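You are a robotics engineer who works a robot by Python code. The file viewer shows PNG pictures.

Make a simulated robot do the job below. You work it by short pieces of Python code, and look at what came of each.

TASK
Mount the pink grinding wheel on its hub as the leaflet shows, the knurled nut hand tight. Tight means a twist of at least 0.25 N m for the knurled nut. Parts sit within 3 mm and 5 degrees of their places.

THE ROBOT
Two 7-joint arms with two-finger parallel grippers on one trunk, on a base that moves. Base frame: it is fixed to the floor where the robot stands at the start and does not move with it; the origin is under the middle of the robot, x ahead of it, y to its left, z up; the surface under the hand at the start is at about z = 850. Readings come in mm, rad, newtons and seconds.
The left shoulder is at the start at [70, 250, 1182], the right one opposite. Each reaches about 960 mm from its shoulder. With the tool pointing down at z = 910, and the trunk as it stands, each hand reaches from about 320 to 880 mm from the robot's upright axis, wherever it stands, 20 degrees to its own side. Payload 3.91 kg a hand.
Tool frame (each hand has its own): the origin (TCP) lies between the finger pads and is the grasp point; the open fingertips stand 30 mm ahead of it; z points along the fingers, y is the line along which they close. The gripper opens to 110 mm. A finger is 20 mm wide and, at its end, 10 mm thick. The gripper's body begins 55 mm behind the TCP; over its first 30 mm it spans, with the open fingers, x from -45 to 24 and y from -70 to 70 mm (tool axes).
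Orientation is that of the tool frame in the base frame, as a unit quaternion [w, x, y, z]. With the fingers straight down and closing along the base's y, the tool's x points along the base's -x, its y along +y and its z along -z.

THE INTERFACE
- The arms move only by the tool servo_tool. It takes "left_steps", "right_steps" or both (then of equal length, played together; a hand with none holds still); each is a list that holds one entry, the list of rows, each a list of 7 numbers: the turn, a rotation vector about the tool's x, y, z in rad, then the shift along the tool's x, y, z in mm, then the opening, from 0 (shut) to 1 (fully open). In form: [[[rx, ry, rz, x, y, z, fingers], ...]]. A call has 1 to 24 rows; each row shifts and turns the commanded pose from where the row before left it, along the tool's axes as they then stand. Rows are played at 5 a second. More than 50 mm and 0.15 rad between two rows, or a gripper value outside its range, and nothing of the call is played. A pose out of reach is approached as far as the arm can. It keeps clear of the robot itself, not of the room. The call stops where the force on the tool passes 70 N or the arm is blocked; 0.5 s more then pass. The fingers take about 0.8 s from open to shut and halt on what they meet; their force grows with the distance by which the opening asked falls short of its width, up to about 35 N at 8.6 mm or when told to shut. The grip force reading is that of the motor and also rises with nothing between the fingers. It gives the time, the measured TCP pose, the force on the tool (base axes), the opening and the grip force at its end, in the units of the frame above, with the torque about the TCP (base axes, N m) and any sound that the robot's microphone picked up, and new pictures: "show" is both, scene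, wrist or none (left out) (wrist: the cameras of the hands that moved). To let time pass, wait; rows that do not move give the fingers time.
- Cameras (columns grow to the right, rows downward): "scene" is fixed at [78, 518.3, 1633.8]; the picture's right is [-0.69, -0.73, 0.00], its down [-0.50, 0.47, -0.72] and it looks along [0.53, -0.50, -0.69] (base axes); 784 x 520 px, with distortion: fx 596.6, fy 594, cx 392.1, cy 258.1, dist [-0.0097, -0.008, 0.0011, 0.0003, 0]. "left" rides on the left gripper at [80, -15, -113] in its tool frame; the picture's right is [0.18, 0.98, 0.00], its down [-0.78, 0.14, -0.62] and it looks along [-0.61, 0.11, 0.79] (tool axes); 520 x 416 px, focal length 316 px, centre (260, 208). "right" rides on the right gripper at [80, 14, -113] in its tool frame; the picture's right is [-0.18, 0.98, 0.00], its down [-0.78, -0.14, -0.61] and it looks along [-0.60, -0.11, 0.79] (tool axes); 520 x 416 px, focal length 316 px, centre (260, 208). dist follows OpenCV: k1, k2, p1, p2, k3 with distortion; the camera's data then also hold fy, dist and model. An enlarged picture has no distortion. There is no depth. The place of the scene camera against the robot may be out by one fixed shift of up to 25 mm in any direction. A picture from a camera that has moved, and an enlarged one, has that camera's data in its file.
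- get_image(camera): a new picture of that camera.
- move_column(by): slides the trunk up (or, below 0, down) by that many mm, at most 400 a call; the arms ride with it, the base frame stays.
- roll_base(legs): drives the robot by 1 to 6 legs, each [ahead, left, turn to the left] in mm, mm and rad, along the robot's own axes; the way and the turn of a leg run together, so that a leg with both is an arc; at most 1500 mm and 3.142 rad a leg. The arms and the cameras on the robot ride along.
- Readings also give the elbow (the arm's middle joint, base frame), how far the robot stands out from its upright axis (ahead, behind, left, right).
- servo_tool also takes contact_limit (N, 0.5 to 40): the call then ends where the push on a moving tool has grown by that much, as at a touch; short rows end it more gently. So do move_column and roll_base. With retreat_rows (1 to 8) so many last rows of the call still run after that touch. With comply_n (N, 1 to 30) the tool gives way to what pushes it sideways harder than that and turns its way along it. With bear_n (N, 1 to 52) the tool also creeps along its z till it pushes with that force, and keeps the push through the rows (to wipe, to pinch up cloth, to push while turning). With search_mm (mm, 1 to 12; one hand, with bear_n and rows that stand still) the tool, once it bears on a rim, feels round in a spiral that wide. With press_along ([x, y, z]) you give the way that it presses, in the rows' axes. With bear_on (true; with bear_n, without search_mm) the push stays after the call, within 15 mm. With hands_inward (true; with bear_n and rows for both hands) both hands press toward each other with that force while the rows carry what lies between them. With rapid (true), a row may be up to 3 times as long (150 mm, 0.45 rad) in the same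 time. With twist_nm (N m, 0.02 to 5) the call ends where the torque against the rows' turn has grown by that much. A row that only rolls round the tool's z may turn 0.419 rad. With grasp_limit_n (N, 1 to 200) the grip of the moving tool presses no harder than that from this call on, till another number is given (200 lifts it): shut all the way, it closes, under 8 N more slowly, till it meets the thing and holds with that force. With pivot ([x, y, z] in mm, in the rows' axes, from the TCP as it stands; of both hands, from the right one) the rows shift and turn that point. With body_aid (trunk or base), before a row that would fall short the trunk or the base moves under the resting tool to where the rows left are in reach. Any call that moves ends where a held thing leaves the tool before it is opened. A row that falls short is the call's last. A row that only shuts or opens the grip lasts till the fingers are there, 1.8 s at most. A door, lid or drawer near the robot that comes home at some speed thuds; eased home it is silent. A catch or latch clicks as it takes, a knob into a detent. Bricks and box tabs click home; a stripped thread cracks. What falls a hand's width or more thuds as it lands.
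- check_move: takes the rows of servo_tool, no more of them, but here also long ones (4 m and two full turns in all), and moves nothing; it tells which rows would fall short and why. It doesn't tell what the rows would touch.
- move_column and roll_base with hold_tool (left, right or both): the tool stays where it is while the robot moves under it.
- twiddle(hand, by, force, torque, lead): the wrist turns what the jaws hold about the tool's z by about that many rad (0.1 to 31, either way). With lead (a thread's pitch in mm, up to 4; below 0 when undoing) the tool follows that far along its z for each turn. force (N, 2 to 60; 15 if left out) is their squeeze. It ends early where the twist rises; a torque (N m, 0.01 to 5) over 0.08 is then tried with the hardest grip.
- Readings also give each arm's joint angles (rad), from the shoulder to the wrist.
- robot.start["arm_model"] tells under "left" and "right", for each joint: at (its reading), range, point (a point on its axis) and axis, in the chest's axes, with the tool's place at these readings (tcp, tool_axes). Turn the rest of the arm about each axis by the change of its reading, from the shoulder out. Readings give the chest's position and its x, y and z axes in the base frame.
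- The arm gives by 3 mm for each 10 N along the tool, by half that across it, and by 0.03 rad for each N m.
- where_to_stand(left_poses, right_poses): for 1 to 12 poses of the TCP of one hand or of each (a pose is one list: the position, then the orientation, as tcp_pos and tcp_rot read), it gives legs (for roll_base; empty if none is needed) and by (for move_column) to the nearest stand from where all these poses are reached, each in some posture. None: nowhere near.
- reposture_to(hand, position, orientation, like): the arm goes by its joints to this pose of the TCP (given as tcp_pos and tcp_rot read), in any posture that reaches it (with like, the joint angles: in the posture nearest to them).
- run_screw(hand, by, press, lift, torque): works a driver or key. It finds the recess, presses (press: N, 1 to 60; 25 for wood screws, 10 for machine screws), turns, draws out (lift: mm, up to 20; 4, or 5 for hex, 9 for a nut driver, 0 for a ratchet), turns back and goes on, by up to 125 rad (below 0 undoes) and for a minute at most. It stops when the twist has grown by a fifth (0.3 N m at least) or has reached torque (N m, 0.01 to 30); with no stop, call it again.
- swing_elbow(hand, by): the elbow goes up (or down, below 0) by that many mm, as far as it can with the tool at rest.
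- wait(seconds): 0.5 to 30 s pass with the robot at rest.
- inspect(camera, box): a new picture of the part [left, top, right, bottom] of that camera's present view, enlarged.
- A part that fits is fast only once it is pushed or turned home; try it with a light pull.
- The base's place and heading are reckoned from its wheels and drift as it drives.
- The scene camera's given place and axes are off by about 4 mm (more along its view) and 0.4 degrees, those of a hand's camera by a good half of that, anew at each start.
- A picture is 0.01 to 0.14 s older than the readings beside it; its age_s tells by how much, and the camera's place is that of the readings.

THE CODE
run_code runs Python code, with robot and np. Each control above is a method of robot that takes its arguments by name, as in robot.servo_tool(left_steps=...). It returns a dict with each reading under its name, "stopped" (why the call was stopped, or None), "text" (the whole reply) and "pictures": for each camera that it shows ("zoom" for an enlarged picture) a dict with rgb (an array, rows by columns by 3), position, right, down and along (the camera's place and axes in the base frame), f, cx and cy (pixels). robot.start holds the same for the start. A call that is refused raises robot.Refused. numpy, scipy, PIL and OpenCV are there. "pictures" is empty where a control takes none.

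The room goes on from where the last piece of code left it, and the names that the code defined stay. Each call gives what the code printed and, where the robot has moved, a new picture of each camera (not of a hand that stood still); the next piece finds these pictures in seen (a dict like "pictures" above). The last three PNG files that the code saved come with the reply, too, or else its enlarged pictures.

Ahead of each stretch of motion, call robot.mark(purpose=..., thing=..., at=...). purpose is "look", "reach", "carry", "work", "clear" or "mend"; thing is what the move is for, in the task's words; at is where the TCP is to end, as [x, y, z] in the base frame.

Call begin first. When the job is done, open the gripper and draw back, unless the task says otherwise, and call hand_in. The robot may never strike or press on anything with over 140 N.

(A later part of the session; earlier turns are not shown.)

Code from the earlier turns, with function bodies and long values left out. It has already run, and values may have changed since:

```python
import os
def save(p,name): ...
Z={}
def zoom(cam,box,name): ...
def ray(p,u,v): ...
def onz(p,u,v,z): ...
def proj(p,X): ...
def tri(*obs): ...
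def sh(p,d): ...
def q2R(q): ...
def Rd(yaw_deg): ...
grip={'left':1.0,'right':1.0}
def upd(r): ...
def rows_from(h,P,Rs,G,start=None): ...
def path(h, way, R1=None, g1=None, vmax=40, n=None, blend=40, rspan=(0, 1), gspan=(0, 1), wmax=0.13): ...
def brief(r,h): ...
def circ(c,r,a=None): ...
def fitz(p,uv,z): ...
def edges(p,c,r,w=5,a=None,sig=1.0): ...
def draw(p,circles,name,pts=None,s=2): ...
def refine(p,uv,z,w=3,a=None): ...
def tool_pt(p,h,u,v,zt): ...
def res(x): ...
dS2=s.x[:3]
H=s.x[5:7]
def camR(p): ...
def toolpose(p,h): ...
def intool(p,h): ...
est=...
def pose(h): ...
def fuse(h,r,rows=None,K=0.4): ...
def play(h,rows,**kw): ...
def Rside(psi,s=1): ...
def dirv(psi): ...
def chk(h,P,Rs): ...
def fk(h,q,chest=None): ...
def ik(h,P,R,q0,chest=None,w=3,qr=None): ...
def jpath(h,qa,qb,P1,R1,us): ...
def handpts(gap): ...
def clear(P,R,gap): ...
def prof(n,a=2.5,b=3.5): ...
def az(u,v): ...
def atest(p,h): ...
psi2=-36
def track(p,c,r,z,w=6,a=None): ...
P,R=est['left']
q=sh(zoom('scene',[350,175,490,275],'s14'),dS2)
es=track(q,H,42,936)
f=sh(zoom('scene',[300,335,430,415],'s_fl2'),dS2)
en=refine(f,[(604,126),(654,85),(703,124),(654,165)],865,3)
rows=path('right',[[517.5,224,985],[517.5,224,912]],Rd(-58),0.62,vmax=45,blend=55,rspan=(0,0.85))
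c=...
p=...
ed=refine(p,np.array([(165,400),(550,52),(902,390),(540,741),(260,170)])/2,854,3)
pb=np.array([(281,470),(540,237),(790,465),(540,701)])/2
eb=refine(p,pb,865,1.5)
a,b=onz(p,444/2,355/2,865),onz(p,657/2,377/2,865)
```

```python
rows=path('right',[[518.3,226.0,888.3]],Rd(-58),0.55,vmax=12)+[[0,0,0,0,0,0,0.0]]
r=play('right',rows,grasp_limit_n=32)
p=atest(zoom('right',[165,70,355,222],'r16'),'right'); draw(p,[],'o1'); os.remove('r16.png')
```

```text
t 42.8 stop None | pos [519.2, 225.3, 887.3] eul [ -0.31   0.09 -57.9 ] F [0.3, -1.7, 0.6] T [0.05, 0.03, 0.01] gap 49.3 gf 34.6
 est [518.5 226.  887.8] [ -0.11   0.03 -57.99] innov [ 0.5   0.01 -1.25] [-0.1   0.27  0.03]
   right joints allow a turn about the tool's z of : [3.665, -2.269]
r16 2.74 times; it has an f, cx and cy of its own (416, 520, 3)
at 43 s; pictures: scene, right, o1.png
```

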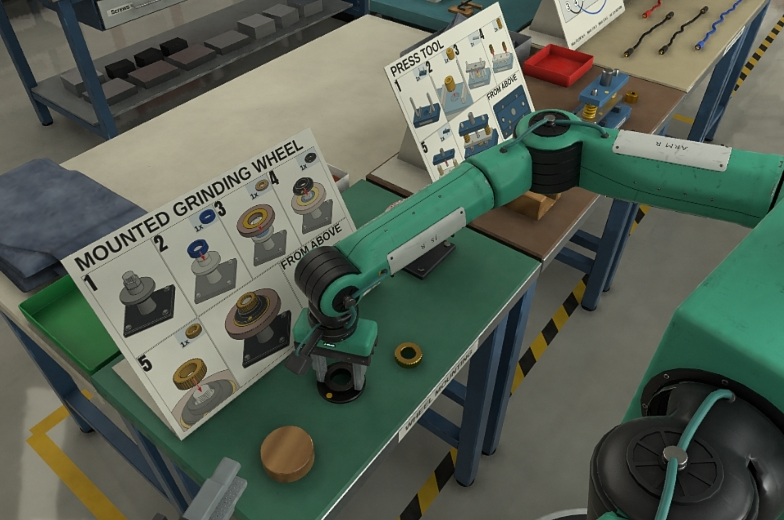

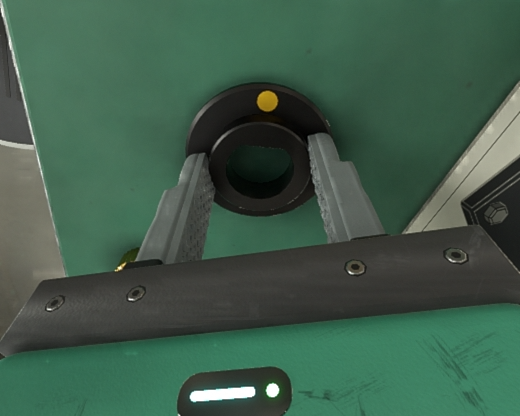

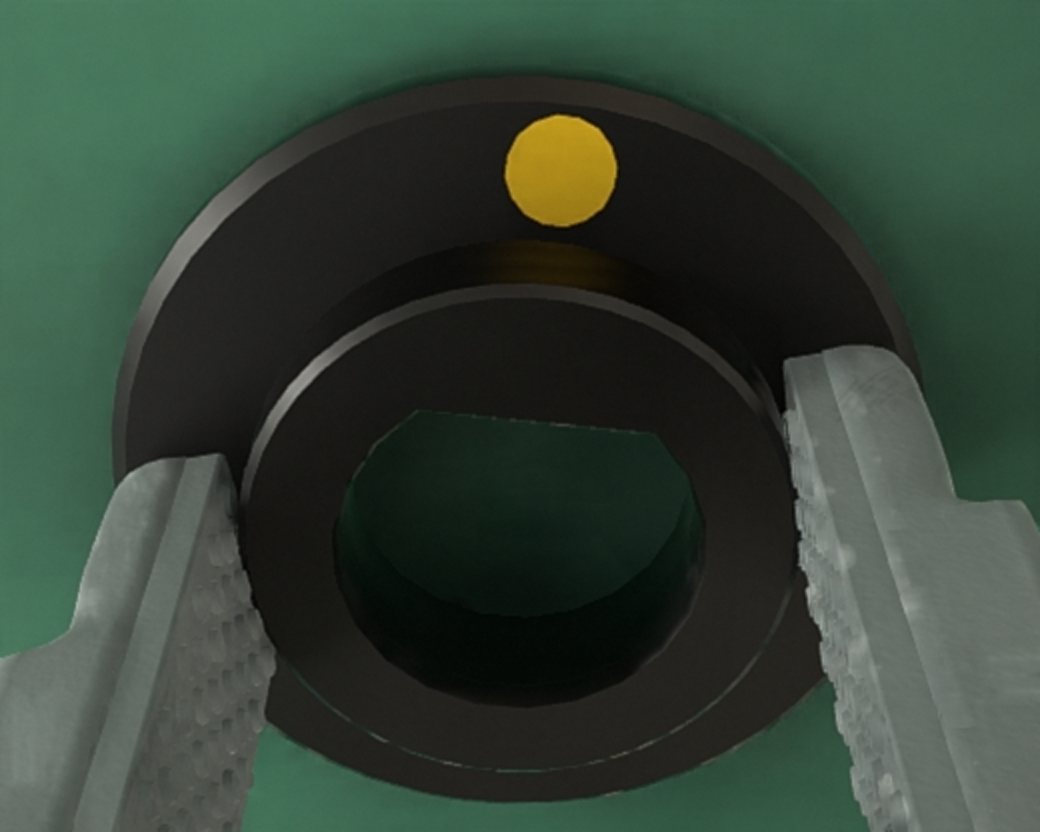

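```python
pb=np.array([(239,530),(520,283),(799,540),(520,773)])/2
for z in (865,866,867): print(z,fitz(p,pb,z))
x=fitz(p,pb,866); d=onz(p,561/2,170/2,857); print('dot',np.degrees(np.arctan2(d[1]-x[1],d[0]-x[0])))
a,b=onz(p,417/2,410/2,867),onz(p,656/2,434/2,867); fa=np.degrees(np.arctan2(*(b-a)[1::-1]))+90; print('flat',fa)
yaw=-58+189.4-(fa+105.5)/2; print(yaw)
robot.mark(purpose='carry',thing='black flange',at=[651,-66.3,973])
rows=path('right',[[525,210,1022],[651,-66.3,1026],[651,-66.3,1007]],Rd(yaw),vmax=40,blend=80,rspan=(0.08,0.92))
r=play('right',rows)
p=atest(zoom('right',[110,0,410,240],'r17'),'right'); q=sh(zoom('scene',[350,160,490,270],'s17'),dS2)
```

```text
865 [518.75 224.9   25.46   0.07]
866 [518.53 225.47  25.27   0.07]
867 [518.3  226.04  25.09   0.07]
dot 105.58003616489809
flat 105.5710689745533
25.864465512723356
t 46.5 stop None | pos [649.5, -64.9, 1007.0] eul [-0.16 -0.2  25.65] F [-0.3, -0.2, -2.3] T [-0.01, 0.01, 0.03] gap 49.3 gf 34.9
 est [ 650.54  -65.84 1006.87] [-0.1  -0.08 25.74] innov [-1.15  1.15 -0.32] [-0.15 -0.29 -0.3 ]
   right joints allow a turn about the tool's z of : [5.585, -0.349]
r17 1.73 times; it has an f, cx and cy of its own (416, 520, 3)
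s17 4.70 times; it has an f, cx and cy of its own (521, 784, 3)
at 46 s; pictures: scene, right, r17.png, s17.png
```

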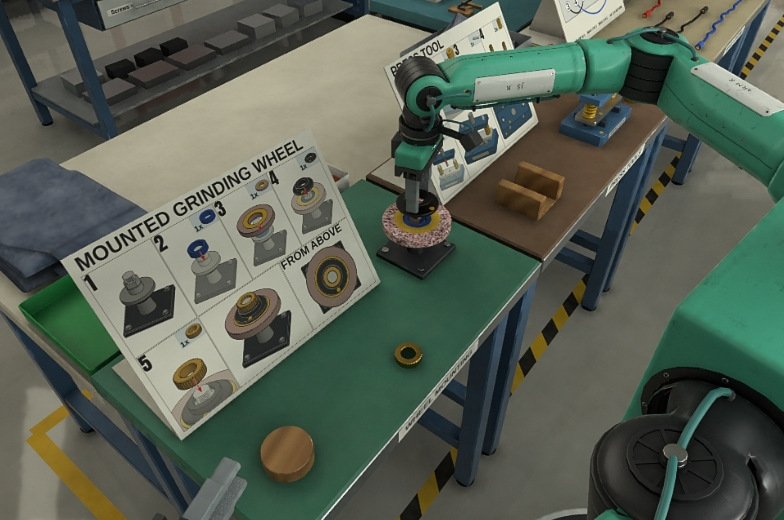

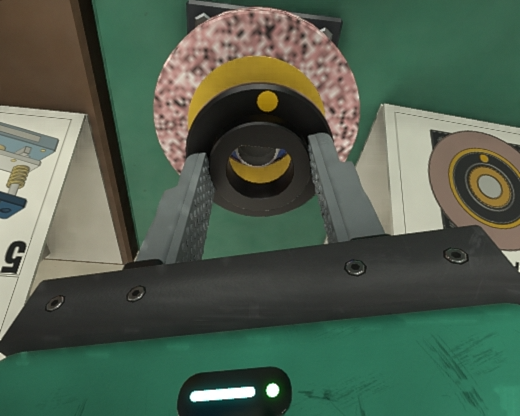

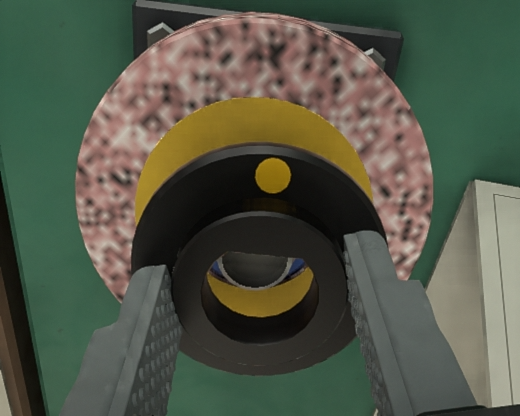

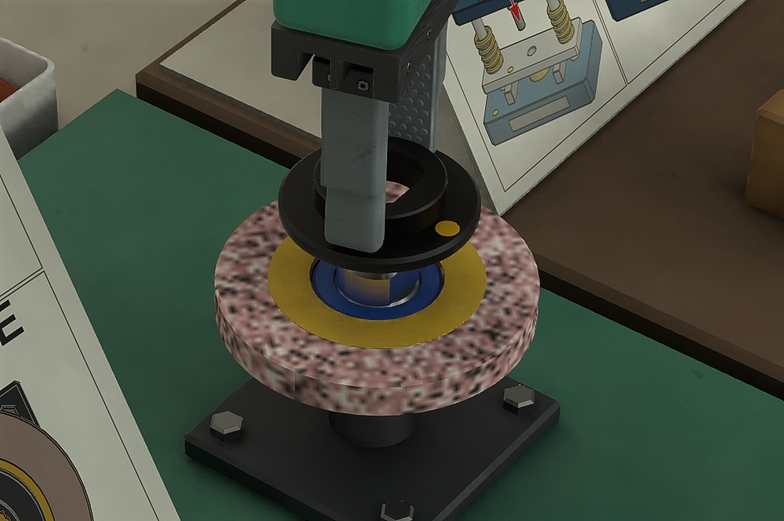

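```python
ey=track(p,H,42,936.5,4,a=np.r_[np.arange(125,290,3),np.arange(-5,55,3)])
for z in (936,937): print('yellow',z,fitz(p,ey,z))
pz=atest(zoom('right',[165,70,355,222],'r17b'),'right'); os.remove('r17b.png')
zt_=est['right'][0][2]
for dz in (21.8,20.8): print('boss',fitz(pz,pb,zt_-dz))
a,b=onz(pz,417/2,410/2,zt_-20.8),onz(pz,656/2,434/2,zt_-20.8); print('flat',np.degrees(np.arctan2(*(b-a)[1::-1]))+90)
a,b=onz(p,136,6,861),onz(p,400,36,861); print('plate',np.degrees(np.arctan2(*(b-a)[1::-1]))+90)
x=fitz(p,ey,936.5)
draw(pz,[([x[0],x[1],962.5],10.5),([x[0],x[1],936.5],42.1)],'o1',np.r_[pb,[[561/2,170/2],[417/2,410/2],[656/2,434/2]]])
for z in (975,976,977): d=onz(q,447.5,228.5,z); print('scene dot',z,d,d[:2]-31.4*dirv(189.4)[:2])
draw(q,[([*H,zt_-32],38),([*H,zt_-37],38)],'o2')
```

```text
yellow 936 [652.06 -67.74  42.36   0.12]
yellow 937 [651.63 -67.85  42.13   0.12]
r17b 2.74 times; it has an f, cx and cy of its own (416, 520, 3)
boss [651.16 -65.83  25.26   0.05]
boss [650.57 -66.    25.08   0.05]
flat 189.2840959386547
plate 190.06004067847422
scene dot 975 [619.56 -70.31 975.  ] [650.54 -65.18]
scene dot 976 [618.73 -69.38 976.  ] [649.71 -64.25]
scene dot 977 [617.9  -68.45 977.  ] [648.87 -63.32]
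at 46 s; pictures: o1.png, o2.png
```

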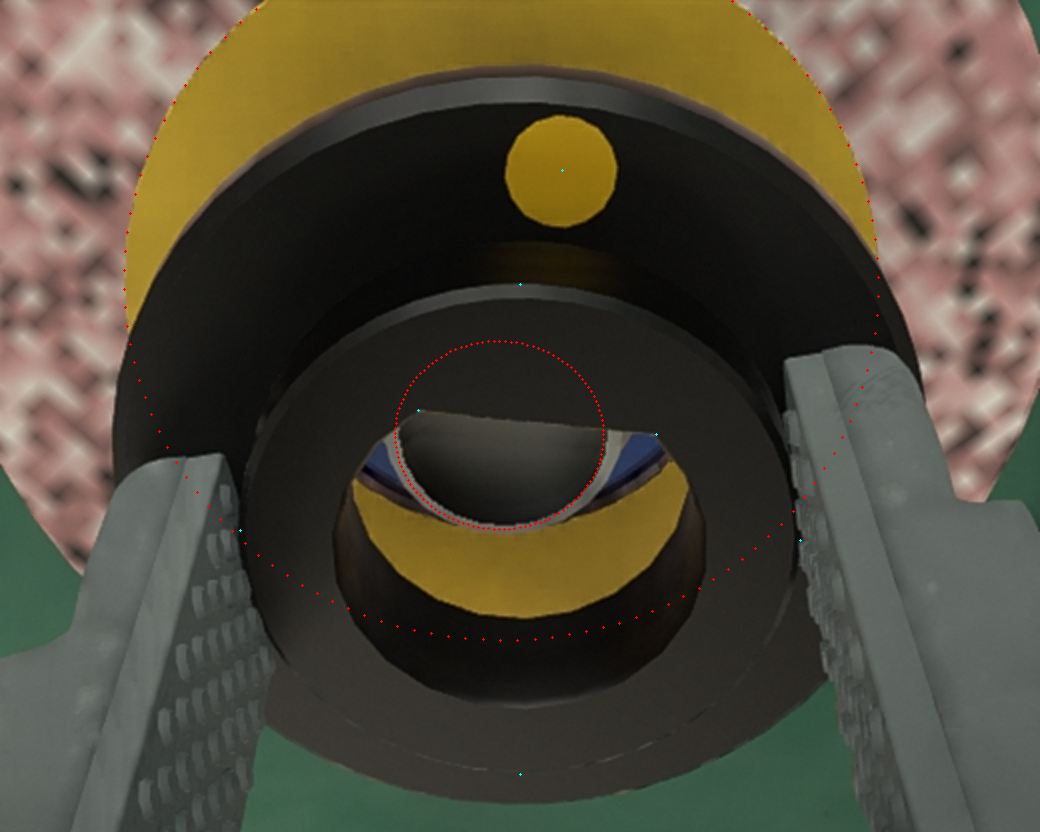

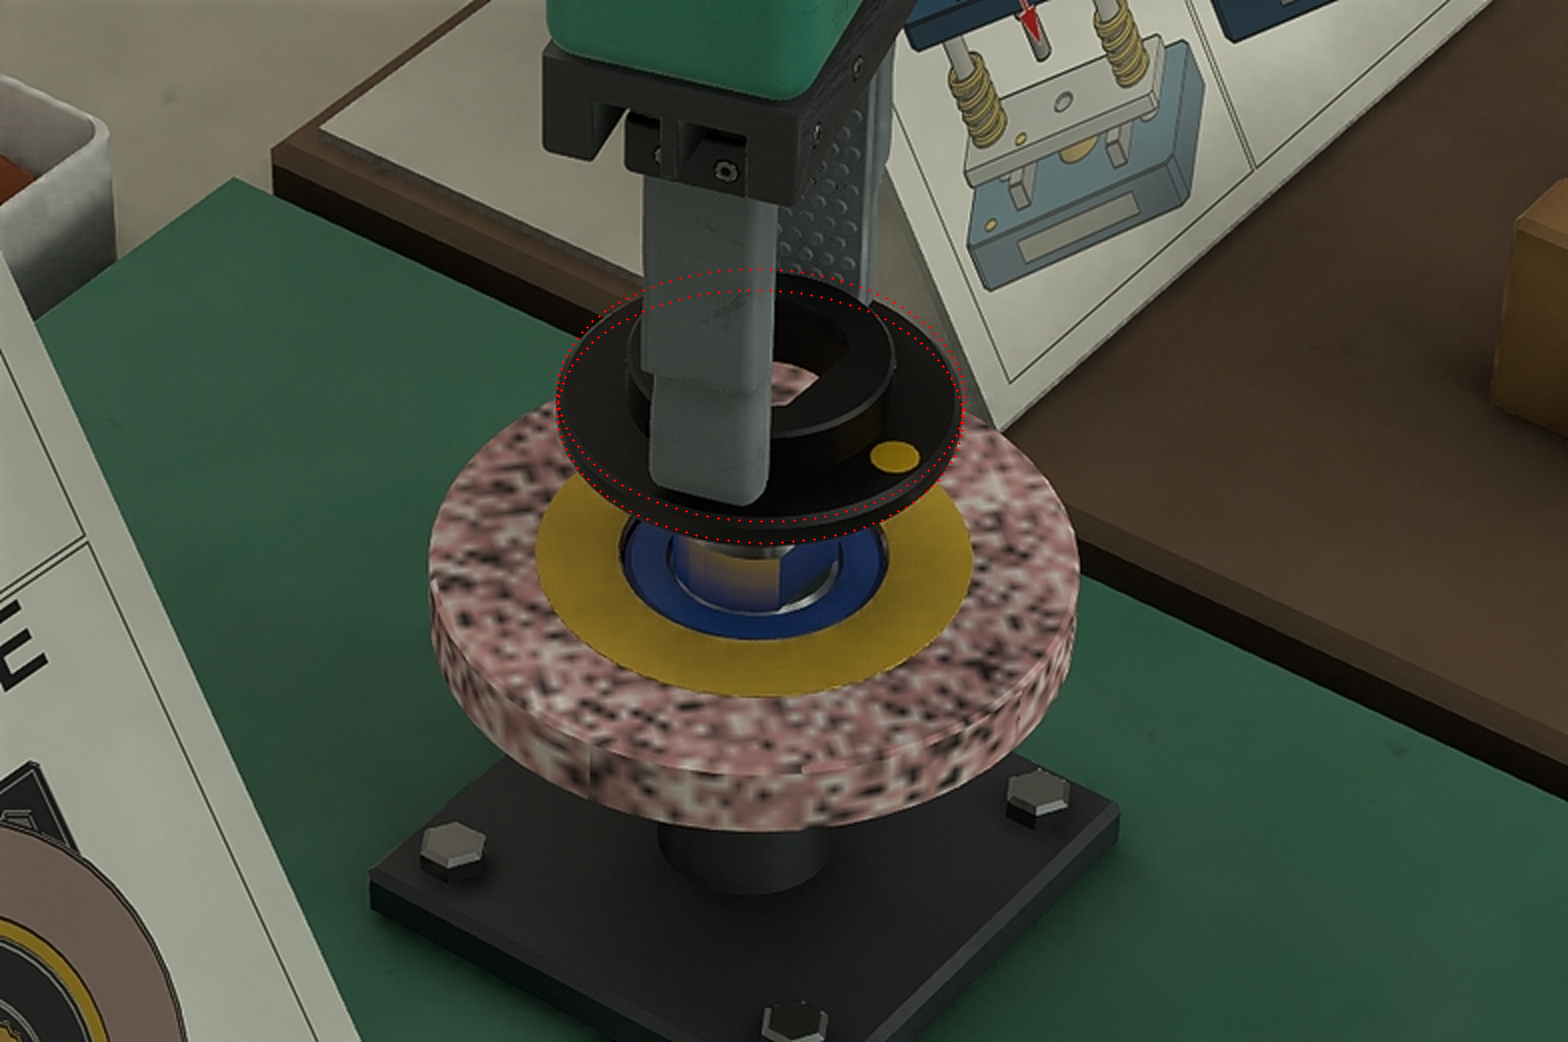

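```python
P,R=est['right']; T=P+[0.4,-1.3,0]; yaw=26.0
r=play('right',path('right',[[T[0],T[1],998],[T[0],T[1],970.5]],Rd(yaw),vmax=4,blend=4,rspan=(0,0.3)),contact_limit=8)
q=sh(zoom('scene',[365,185,470,255],'s18'),dS2); zoom('right',[165,70,355,222],'r18');
```

```text
t 49.1 stop None | pos [650.2, -67.2, 972.2] eul [ 0.22 -0.05 26.13] F [0.7, 2.0, 1.3] T [-0.08, -0.04, 0.0] gap 49.3 gf 35.3
 est [650.83 -67.24 971.14] [ 0.04 -0.04 26.01] innov [-0.27 -0.24  1.61] [ 0.15 -0.04  0.03]
   right joints allow a turn about the tool's z of : [5.585, -0.349]
s18 7.40 times; it has an f, cx and cy of its own (521, 784, 3)
r18 2.74 times; it has an f, cx and cy of its own (416, 520, 3)
at 49 s; pictures: scene, right, s18.png, r18.png
```

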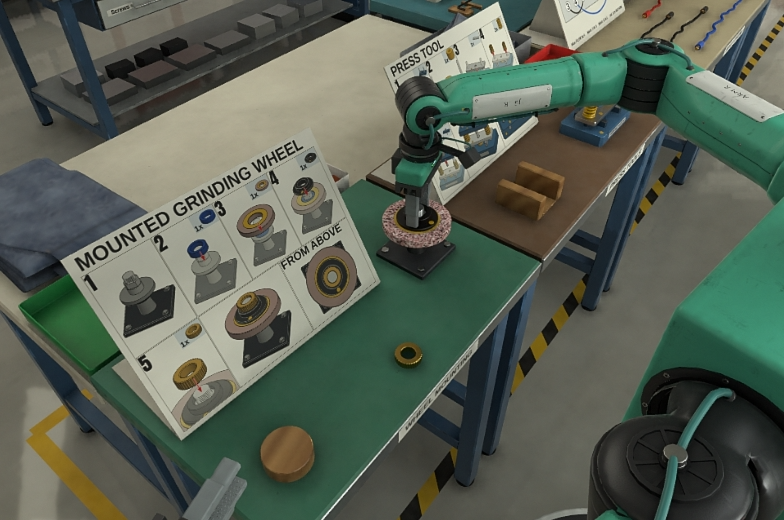

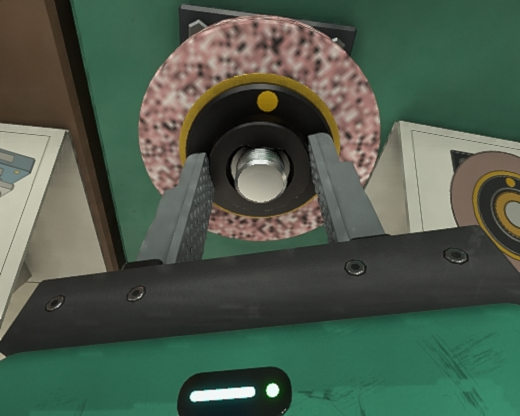

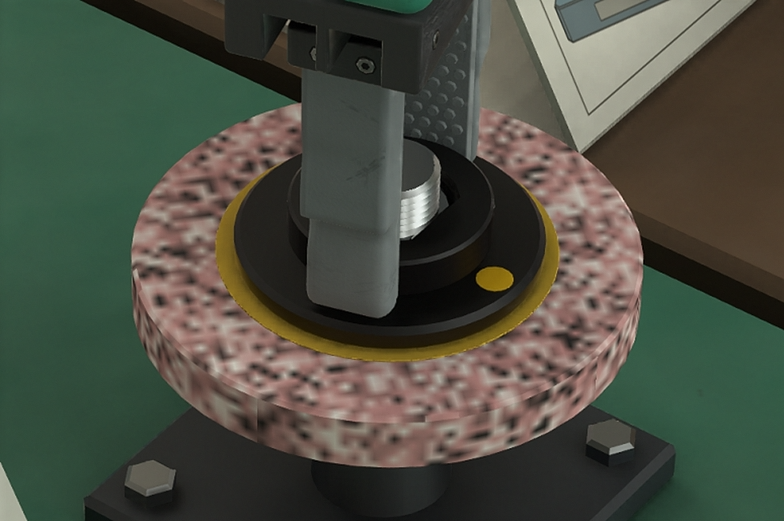

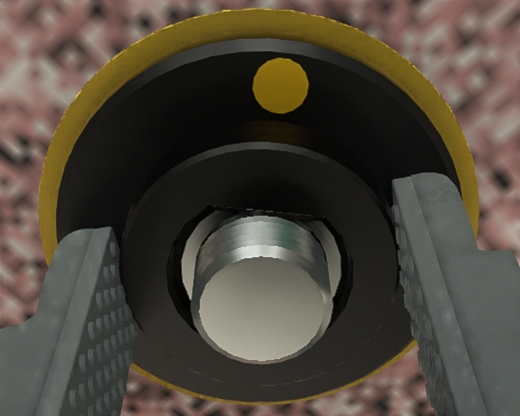

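```python
P,R=est['right']
robot.mark(purpose='clear',thing='black flange',at=[651,-67,1010])
r=play('right',[[0,0,0,0,0,0,0.58]])
robot.mark(purpose='reach',thing='knurled nut',at=[482.5,117.5,884])
rows=path('right',[[P[0],P[1],1022],[482.5,117.5,1000],[482.5,117.5,910]],Rd(26),0.58,vmax=42,blend=38)
r=play('right',rows)
p=atest(zoom('right',[185,80,335,200],'r19'),'right'); draw(p,[],'o1'); os.remove('r19.png')
q=sh(zoom('scene',[365,185,470,255],'s19'),dS2); zoom('left',[110,50,200,122],'l19');
```

```text
t 50.1 stop None | pos [650.2, -67.7, 972.4] eul [ 0.19  0.31 26.13] F [-1.0, -0.4, -0.3] T [0.02, 0.01, 0.02] gap 64.1 gf 0.1
 est [650.91 -67.49 971.75] [ 0.06  0.06 26.03] innov [ 0.21 -0.64  1.53] [-0.09  0.24  0.03]
   left_mean force : [-0.03, 0.07, -0.09]
   right_mean force : [0.07, 0.31, -0.71]
   right joints allow a turn about the tool's z of : [5.411, -0.349]
t 52.7 stop None | pos [482.7, 116.1, 908.3] eul [ 0.2  -0.16 26.13] F [0.2, 0.6, 0.8] T [0.0, 0.01, 0.0] gap 64.1 gf 0.0
 est [482.43 117.04 909.24] [ 0.03 -0.1  26.  ] innov [-0.18 -1.16 -1.89] [ 0.19 -0.2   0.  ]
   right joints allow a turn about the tool's z of : [5.236, -0.873]
r19 3.47 times; it has an f, cx and cy of its own (416, 520, 3)
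s19 7.40 times; it has an f, cx and cy of its own (521, 784, 3)
l19 5.78 times; it has an f, cx and cy of its own (416, 520, 3)
at 53 s; pictures: scene, right, o1.png, s19.png, l19.png
```

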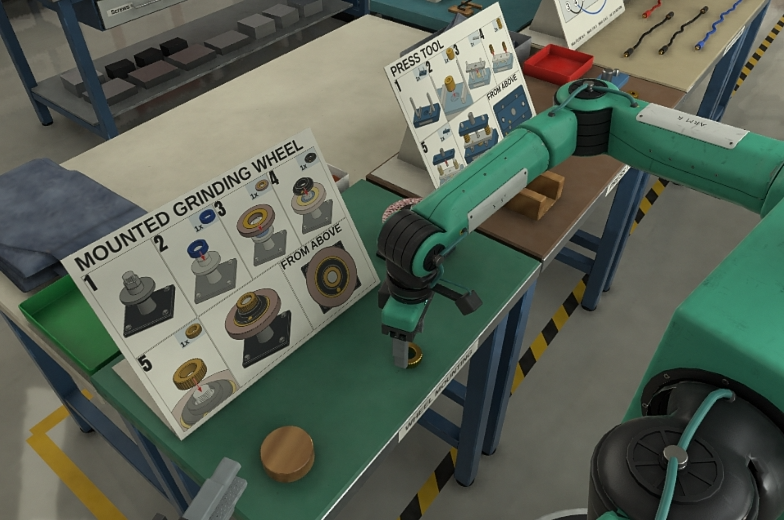

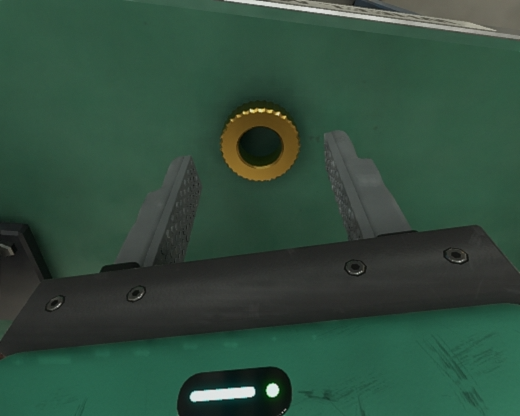

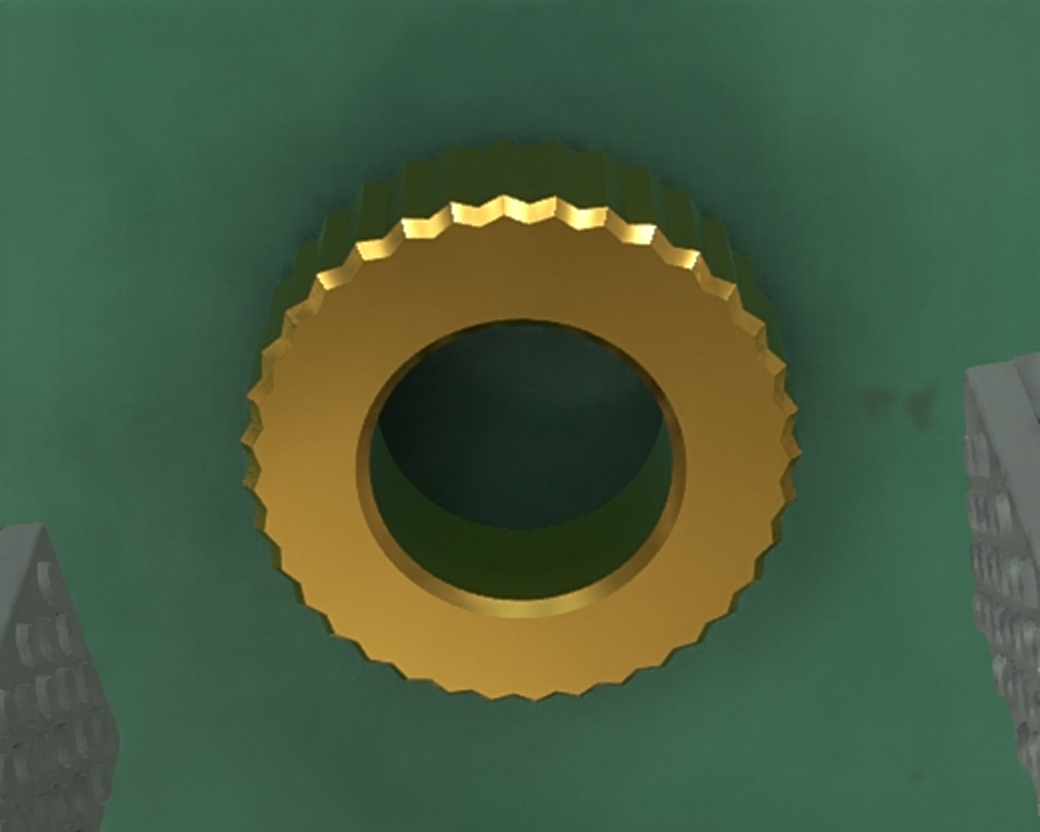

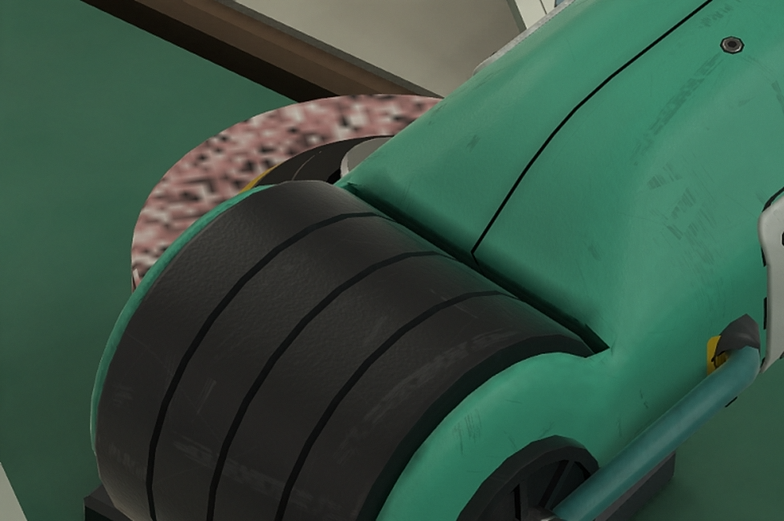

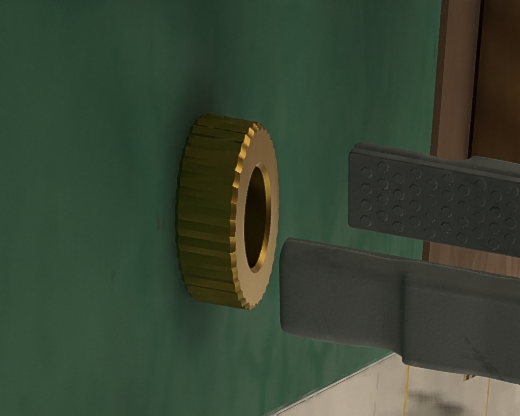

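```python
en=refine(p,np.array([(356,465),(522,318),(686,465),(522,618)])/2,865,2)
for z in (864,865,866,867): print(z,fitz(p,en,z),np.linalg.norm(onz(p,241/2,440/2,z-1)-onz(p,803/2,451/2,z-1)))
x=fitz(p,en,865.5); T=np.array([x[0],x[1],884.3])-Rd(26).apply([0.5,-0.2,0]); print(T)
if np.linalg.norm(T[:2]-[482.5,117.5])<4:
    r=play('right',path('right',[T],Rd(26),0.5,vmax=12)+[[0,0,0,0,0,0,0.0]],grasp_limit_n=25)
    p=atest(zoom('right',[185,95,335,215],'r20'),'right'); draw(p,[],'o1'); os.remove('r20.png'); zoom('left',[110,50,200,122],'l20')
```

```text
864 [482.65 117.14  13.17   0.01] 44.69905703251425
865 [482.15 117.    13.09   0.01] 44.41811517888855
866 [481.66 116.85  13.     0.01] 44.137173325262836
867 [481.16 116.71  12.92   0.01] 43.85623147163719
[482.27 117.33 884.3 ]
t 55.0 stop None | pos [482.5, 118.4, 883.6] eul [-0.06  0.25 26.13] F [-0.7, -0.3, -0.1] T [0.02, -0.03, 0.0] gap 43.7 gf 20.8
 est [482.36 117.51 883.74] [-0.06  0.06 26.01] innov [ 0.24  0.46 -1.39] [-0.19  0.06  0.03]
   right joints allow a turn about the tool's z of : [5.236, -0.873]
r20 3.47 times; it has an f, cx and cy of its own (416, 520, 3)
l20 5.78 times; it has an f, cx and cy of its own (416, 520, 3)
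at 55 s; pictures: scene, right, o1.png, l20.png
```

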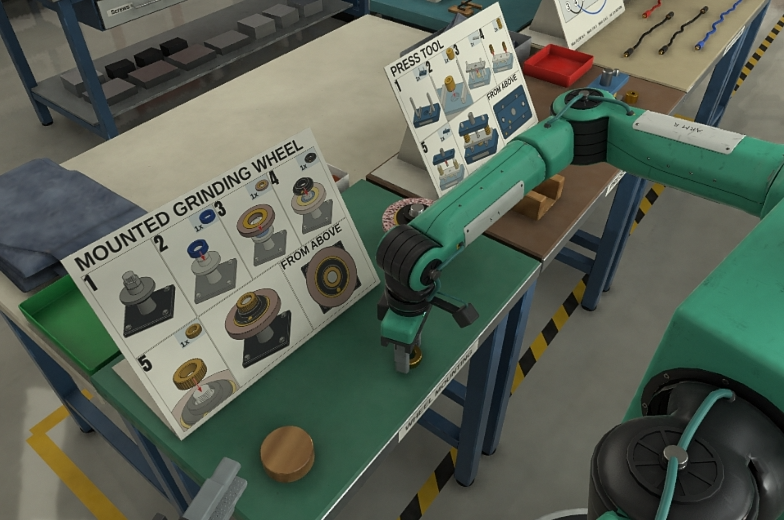

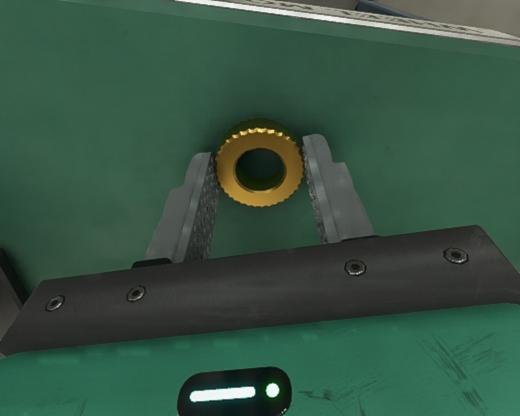

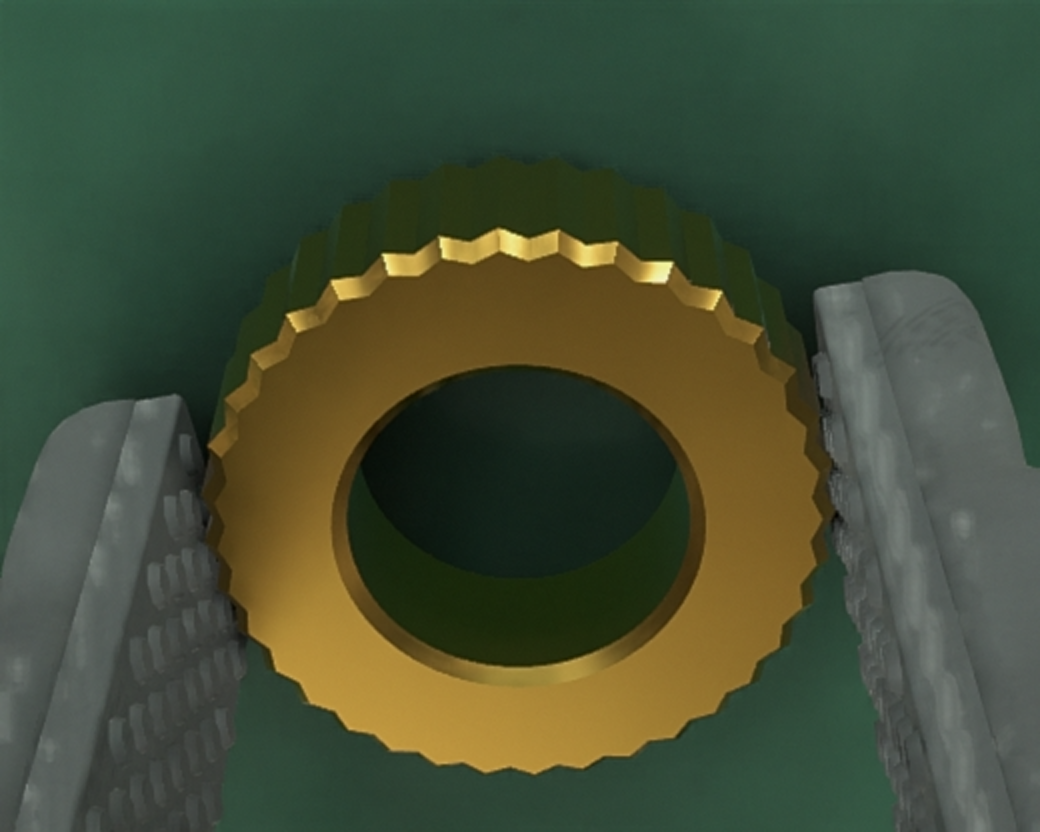

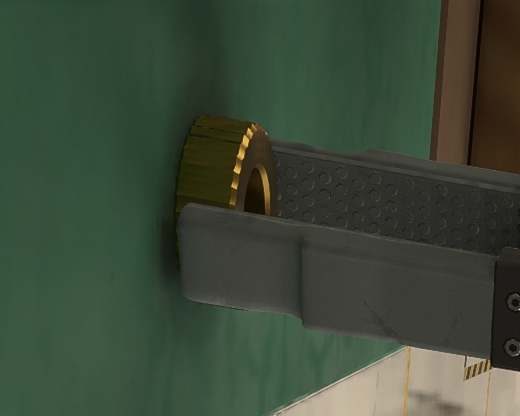

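```python
en=refine(p,np.array([(332,525),(520,364),(706,525),(520,688)])/2,865.5,2)
for z in (17,18,19): print(z,fitz(intool(Z['r20'],'right'),en,z))
robot.mark(purpose='carry',thing='knurled nut',at=[651,-67,994])
r=play('right',path('right',[[492,107,1016],[651,-67,1022],[651,-67,1003]],Rd(26),vmax=40,blend=80))
p=atest(zoom('right',[150,30,370,206],'r21'),'right'); q=sh(zoom('scene',[365,170,470,250],'s21'),dS2)
pz=atest(zoom('right',[185,95,335,215],'r21b'),'right'); zt_=est['right'][0][2]
en=refine(pz,np.array([(332,525),(520,364),(706,525),(520,688)])/2,zt_-18,2)
for dz in (17,18,19): print('nut',dz,fitz(pz,en,zt_-dz))
ey=track(p,[651.5,-67.5],42.1,937,3,a=np.arange(115,300,3))
for z in (936,937,938): print('yellow',z,fitz(p,ey,z))
x=fitz(pz,en,zt_-18)
draw(pz,[([x[0],x[1],963],10.5),([x[0],x[1],951.5],25)],'o1');draw(q,[([*H,zt_-19],22),([*H,zt_-32.5],22),([*H,951],25)],'o2'); os.remove('r21b.png'); os.remove('s21.png')
```

```text
17 [ 1.96  0.12 12.89  0.01]
18 [ 1.36  0.01 12.99  0.01]
19 [ 0.76 -0.09 13.09  0.01]
t 57.7 stop None | pos [651.0, -67.0, 1002.4] eul [ 0.2  -0.16 26.13] F [0.5, 0.3, -0.4] T [0.01, -0.01, 0.02] gap 43.7 gf 21.2
 est [ 651.05  -66.86 1002.53] [ 0.05 -0.08 26.03] innov [ 0.12  0.36 -1.18] [ 0.2  -0.13  0.07]
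   right joints allow a turn about the tool's z of : [5.585, -0.349]
r21 2.36 times; it has an f, cx and cy of its own (416, 520, 3)
s21 6.47 times; it has an f, cx and cy of its own (521, 784, 3)
r21b 3.47 times; it has an f, cx and cy of its own (416, 520, 3)
nut 17 [649.25 -67.57  12.9    0.01]
nut 18 [649.84 -67.4   13.     0.01]
nut 19 [650.43 -67.23  13.1    0.01]
yellow 936 [650.14 -67.93  40.95   0.09]
yellow 937 [649.7  -68.05  40.72   0.09]
yellow 938 [649.27 -68.17  40.49   0.09]
at 58 s; pictures: scene, right, r21.png, o1.png, o2.png
```

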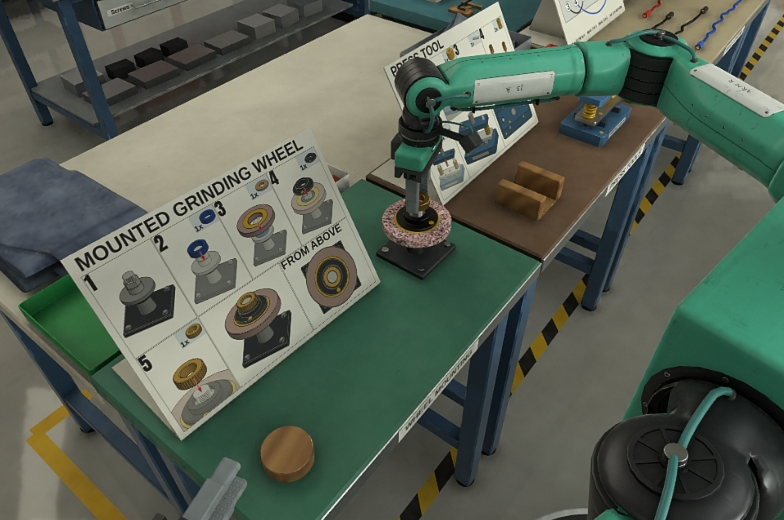

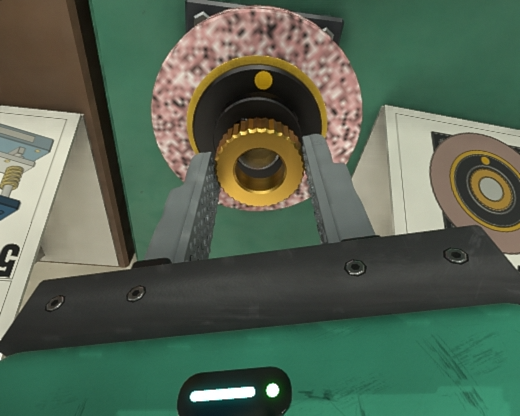

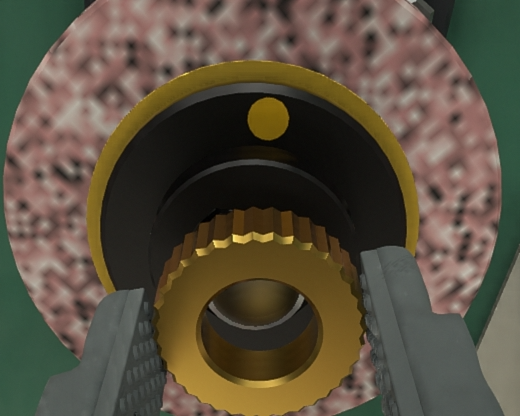

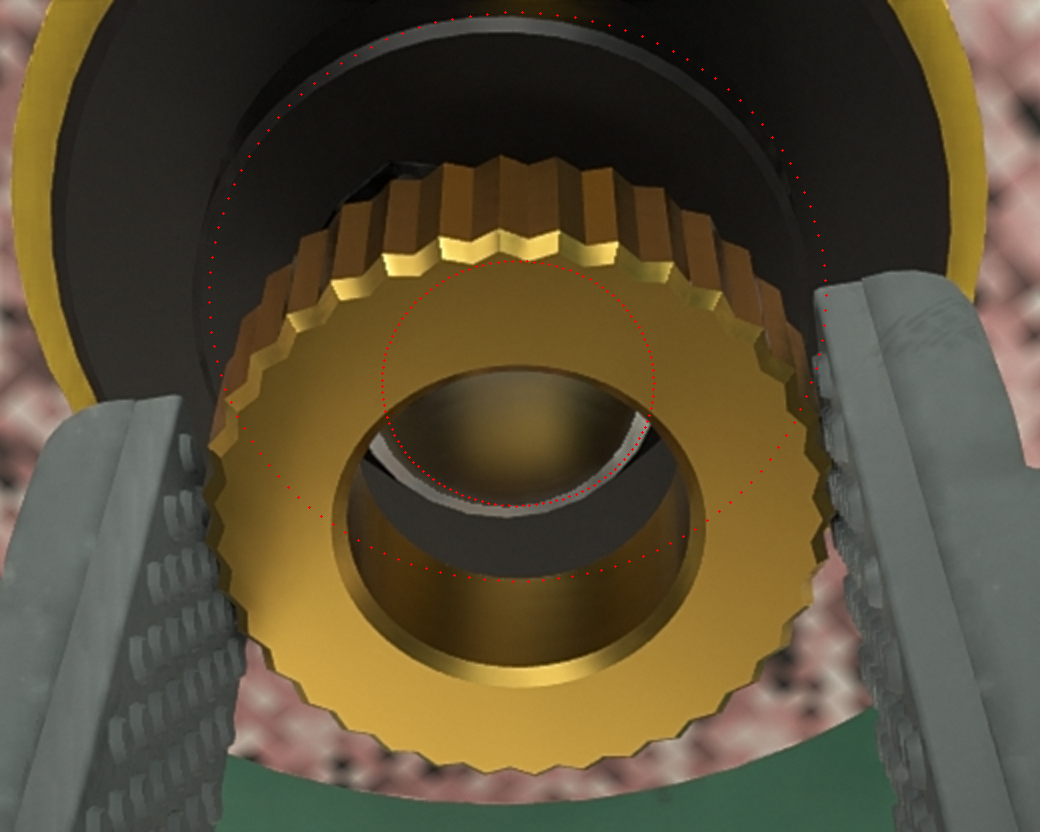

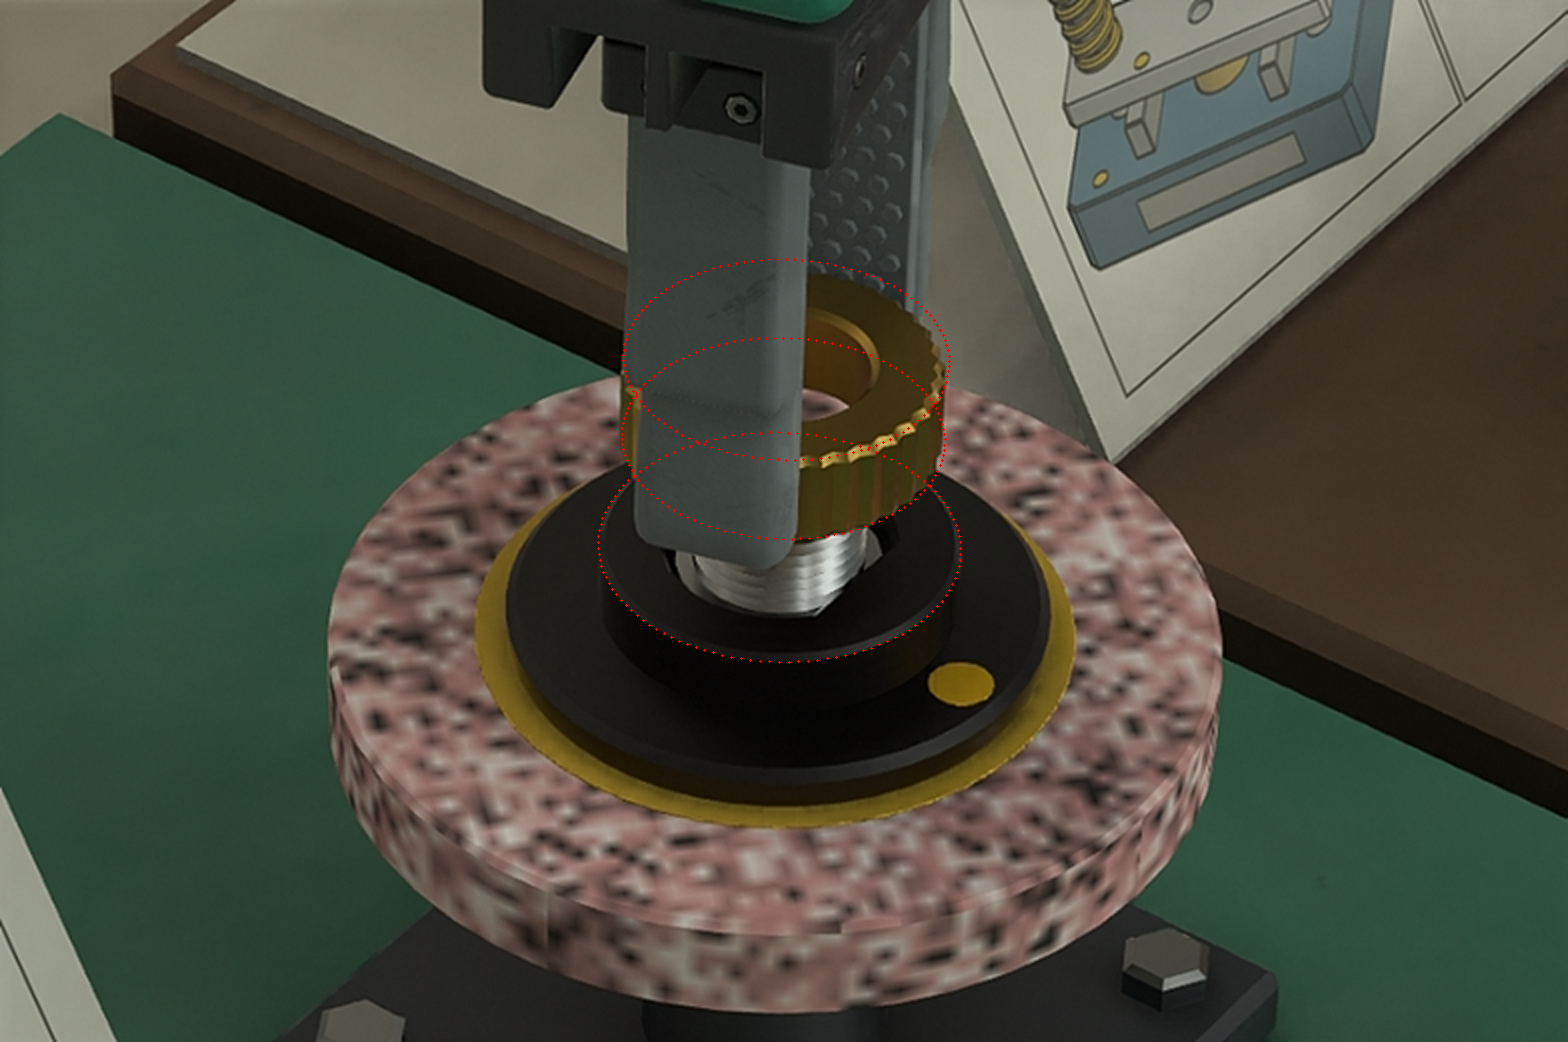

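```python
P,R=est['right']; T=P+R.apply([0,-0.8,0])
r=play('right',path('right',[[T[0],T[1],999],[T[0],T[1],989]],Rd(26),vmax=1.8,blend=1),contact_limit=5)
print(r['text'])
q=sh(zoom('scene',[365,170,470,250],'s22'),dS2); zoom('right',[185,95,335,215],'r22');
```

```text
t 60.0 stop stopped in row 9 (right hand): the force on the tool changed by as much as was asked; the commanded pose now lies on the row's line, as far along as the tool got | pos [650.8, -67.3, 995.3] eul [ 0.11 -0.03 26.13] F [-3.3, 1.9, -1.4] T [-0.06, 0.02, -0.05] gap 43.4 gf 21.7
 est [650.54 -67.33 994.53] [ 0.01 -0.03 26.02] innov [-0.86  0.25  5.53] [ 0.06 -0.04  0.05]
   right joints allow a turn about the tool's z of : [5.585, -0.349]
   stopped in row 9 (right hand) : the force on the tool changed by as much as was asked; the commanded pose now lies on the row's line, as far along as the tool got
time: 60.0
left_tcp_pos: [408.4, 469.1, 999.7]
left_tcp_rot: [0.69, 0.69, 0.154, 0.155]
left_ft_force: [0.4, 0.6, 0.0]
left_ft_torque: [0.02, 0.01, -0.03]
left_finger_gap: 30.5
left_grip_force: 0.0
left_joint angles: [1.358, 1.777, -1.902, 1.834, 0.18, 1.129, -0.6]
left_elbow: [7.7, 643.6, 1190.4]
right_tcp_pos: [650.8, -67.3, 995.3]
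right_tcp_rot: [0.0, -0.226, 0.974, 0.001]
right_ft_force: [-3.3, 1.9, -1.4]
right_ft_torque: [-0.06, 0.02, -0.05]
right_finger_gap: 43.4
right_grip_force: 21.7
right_joint angles: [1.587, 0.386, -1.588, 1.442, -1.555, 1.557, -2.543]
right_elbow: [448.0, -380.9, 1190.2]
right joints allow a turn about the tool's z of: [5.585, -0.349]
trunk travel left (down, up): [-619.0, 321.0]
robot x, y, heading: [-1.3, -0.7, 0.002]
stands out: [704.0, 290.0, 709.0, 452.0]
chest position: [3.5, 1.1, 1182.9]
chest axes: [[1.0, 0.0, -0.0027], [0.0, 1.0, -0.0018], [0.0027, 0.0018, 1.0]]
stopped in row 9 (right hand): the force on the tool changed by as much as was asked; the commanded pose now lies on the row's line, as far along as the tool got
s22 6.47 times; it has an f, cx and cy of its own (521, 784, 3)
r22 3.47 times; it has an f, cx and cy of its own (416, 520, 3)
at 60 s; pictures: scene, right, s22.png, r22.png
```

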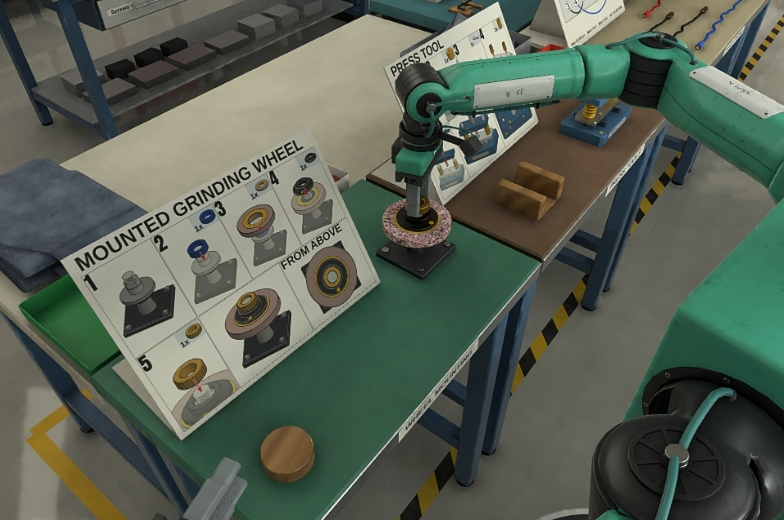

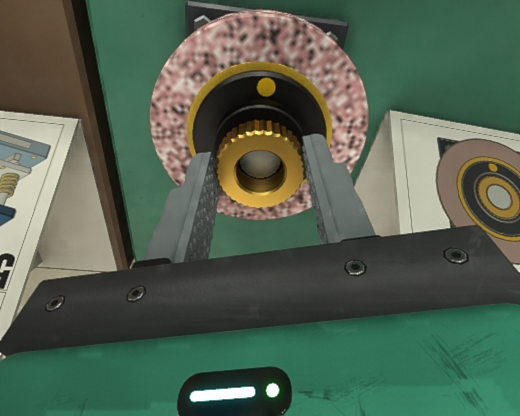

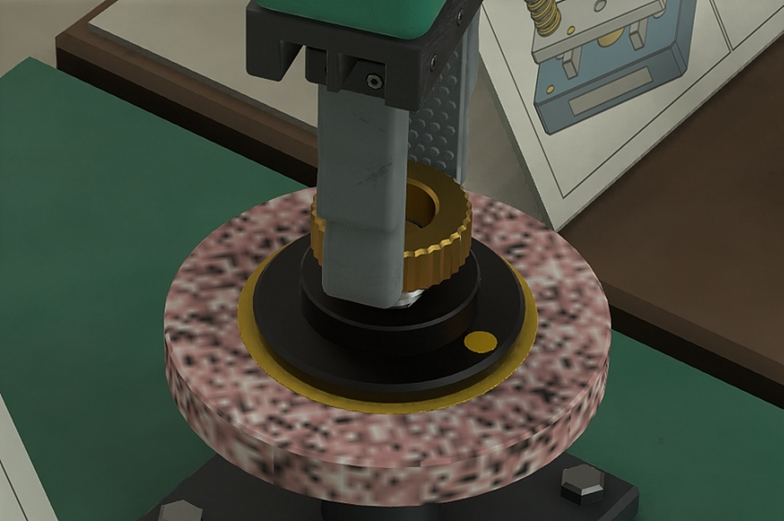

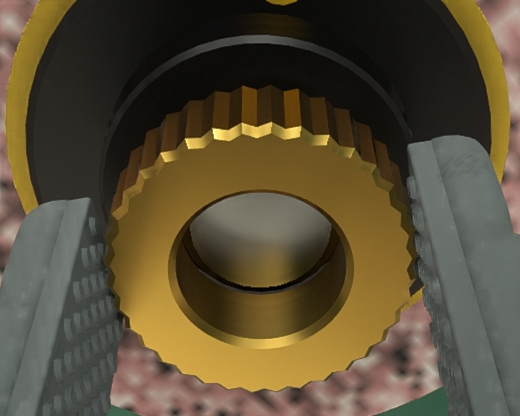

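```python
P,R=est['right']; z0=P[2]
robot.mark(purpose='work',thing='knurled nut',at=[650,-67,984])
d=R.inv().apply([-0.8,0.1,0])
steps=[0.15,0.3]+[0.41]*10+[0.25]
rows=[[0,0,a,*(d[:2] if i==0 else (0,0)),2*a/2/np.pi,0.0] for i,a in enumerate(steps)]
rows=[[float(v) for v in w] for w in rows]
r=play('right',rows,bear_n=4,twist_nm=0.3); print(r['text'][-400:])
q=sh(zoom('scene',[365,170,470,250],'s23'),dS2); zoom('right',[185,95,335,215],'r23');
```

```text
t 63.4 stop None | pos [653.2, -67.9, 991.5] eul [ -0.32   0.06 111.09] F [3.0, 0.0, 2.5] T [0.1, -0.16, 0.05] gap 43.7 gf 21.4
 est [652.9  -67.32 991.74] [ -0.17   0.02 111.01] innov [ 3.16 -0.09 -1.26] [ 0.04 -0.38  0.02]
   right joints allow a turn about the tool's z of : [0.698, -5.236]
ngles: [1.566, 0.387, -1.56, 1.443, -1.583, 1.573, 2.258]
right_elbow: [448.6, -383.0, 1183.6]
right joints allow a turn about the tool's z of: [0.698, -5.236]
trunk travel left (down, up): [-619.0, 321.0]
robot x, y, heading: [-1.3, -0.7, 0.002]
stands out: [713.0, 290.0, 709.0, 451.0]
chest position: [3.6, 2.3, 1182.9]
chest axes: [[1.0, 0.0, -0.0032], [0.0, 1.0, -0.0018], [0.0032, 0.0018, 1.0]]
s23 6.47 times; it has an f, cx and cy of its own (521, 784, 3)
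r23 3.47 times; it has an f, cx and cy of its own (416, 520, 3)
at 63 s; pictures: scene, right, s23.png, r23.png
```

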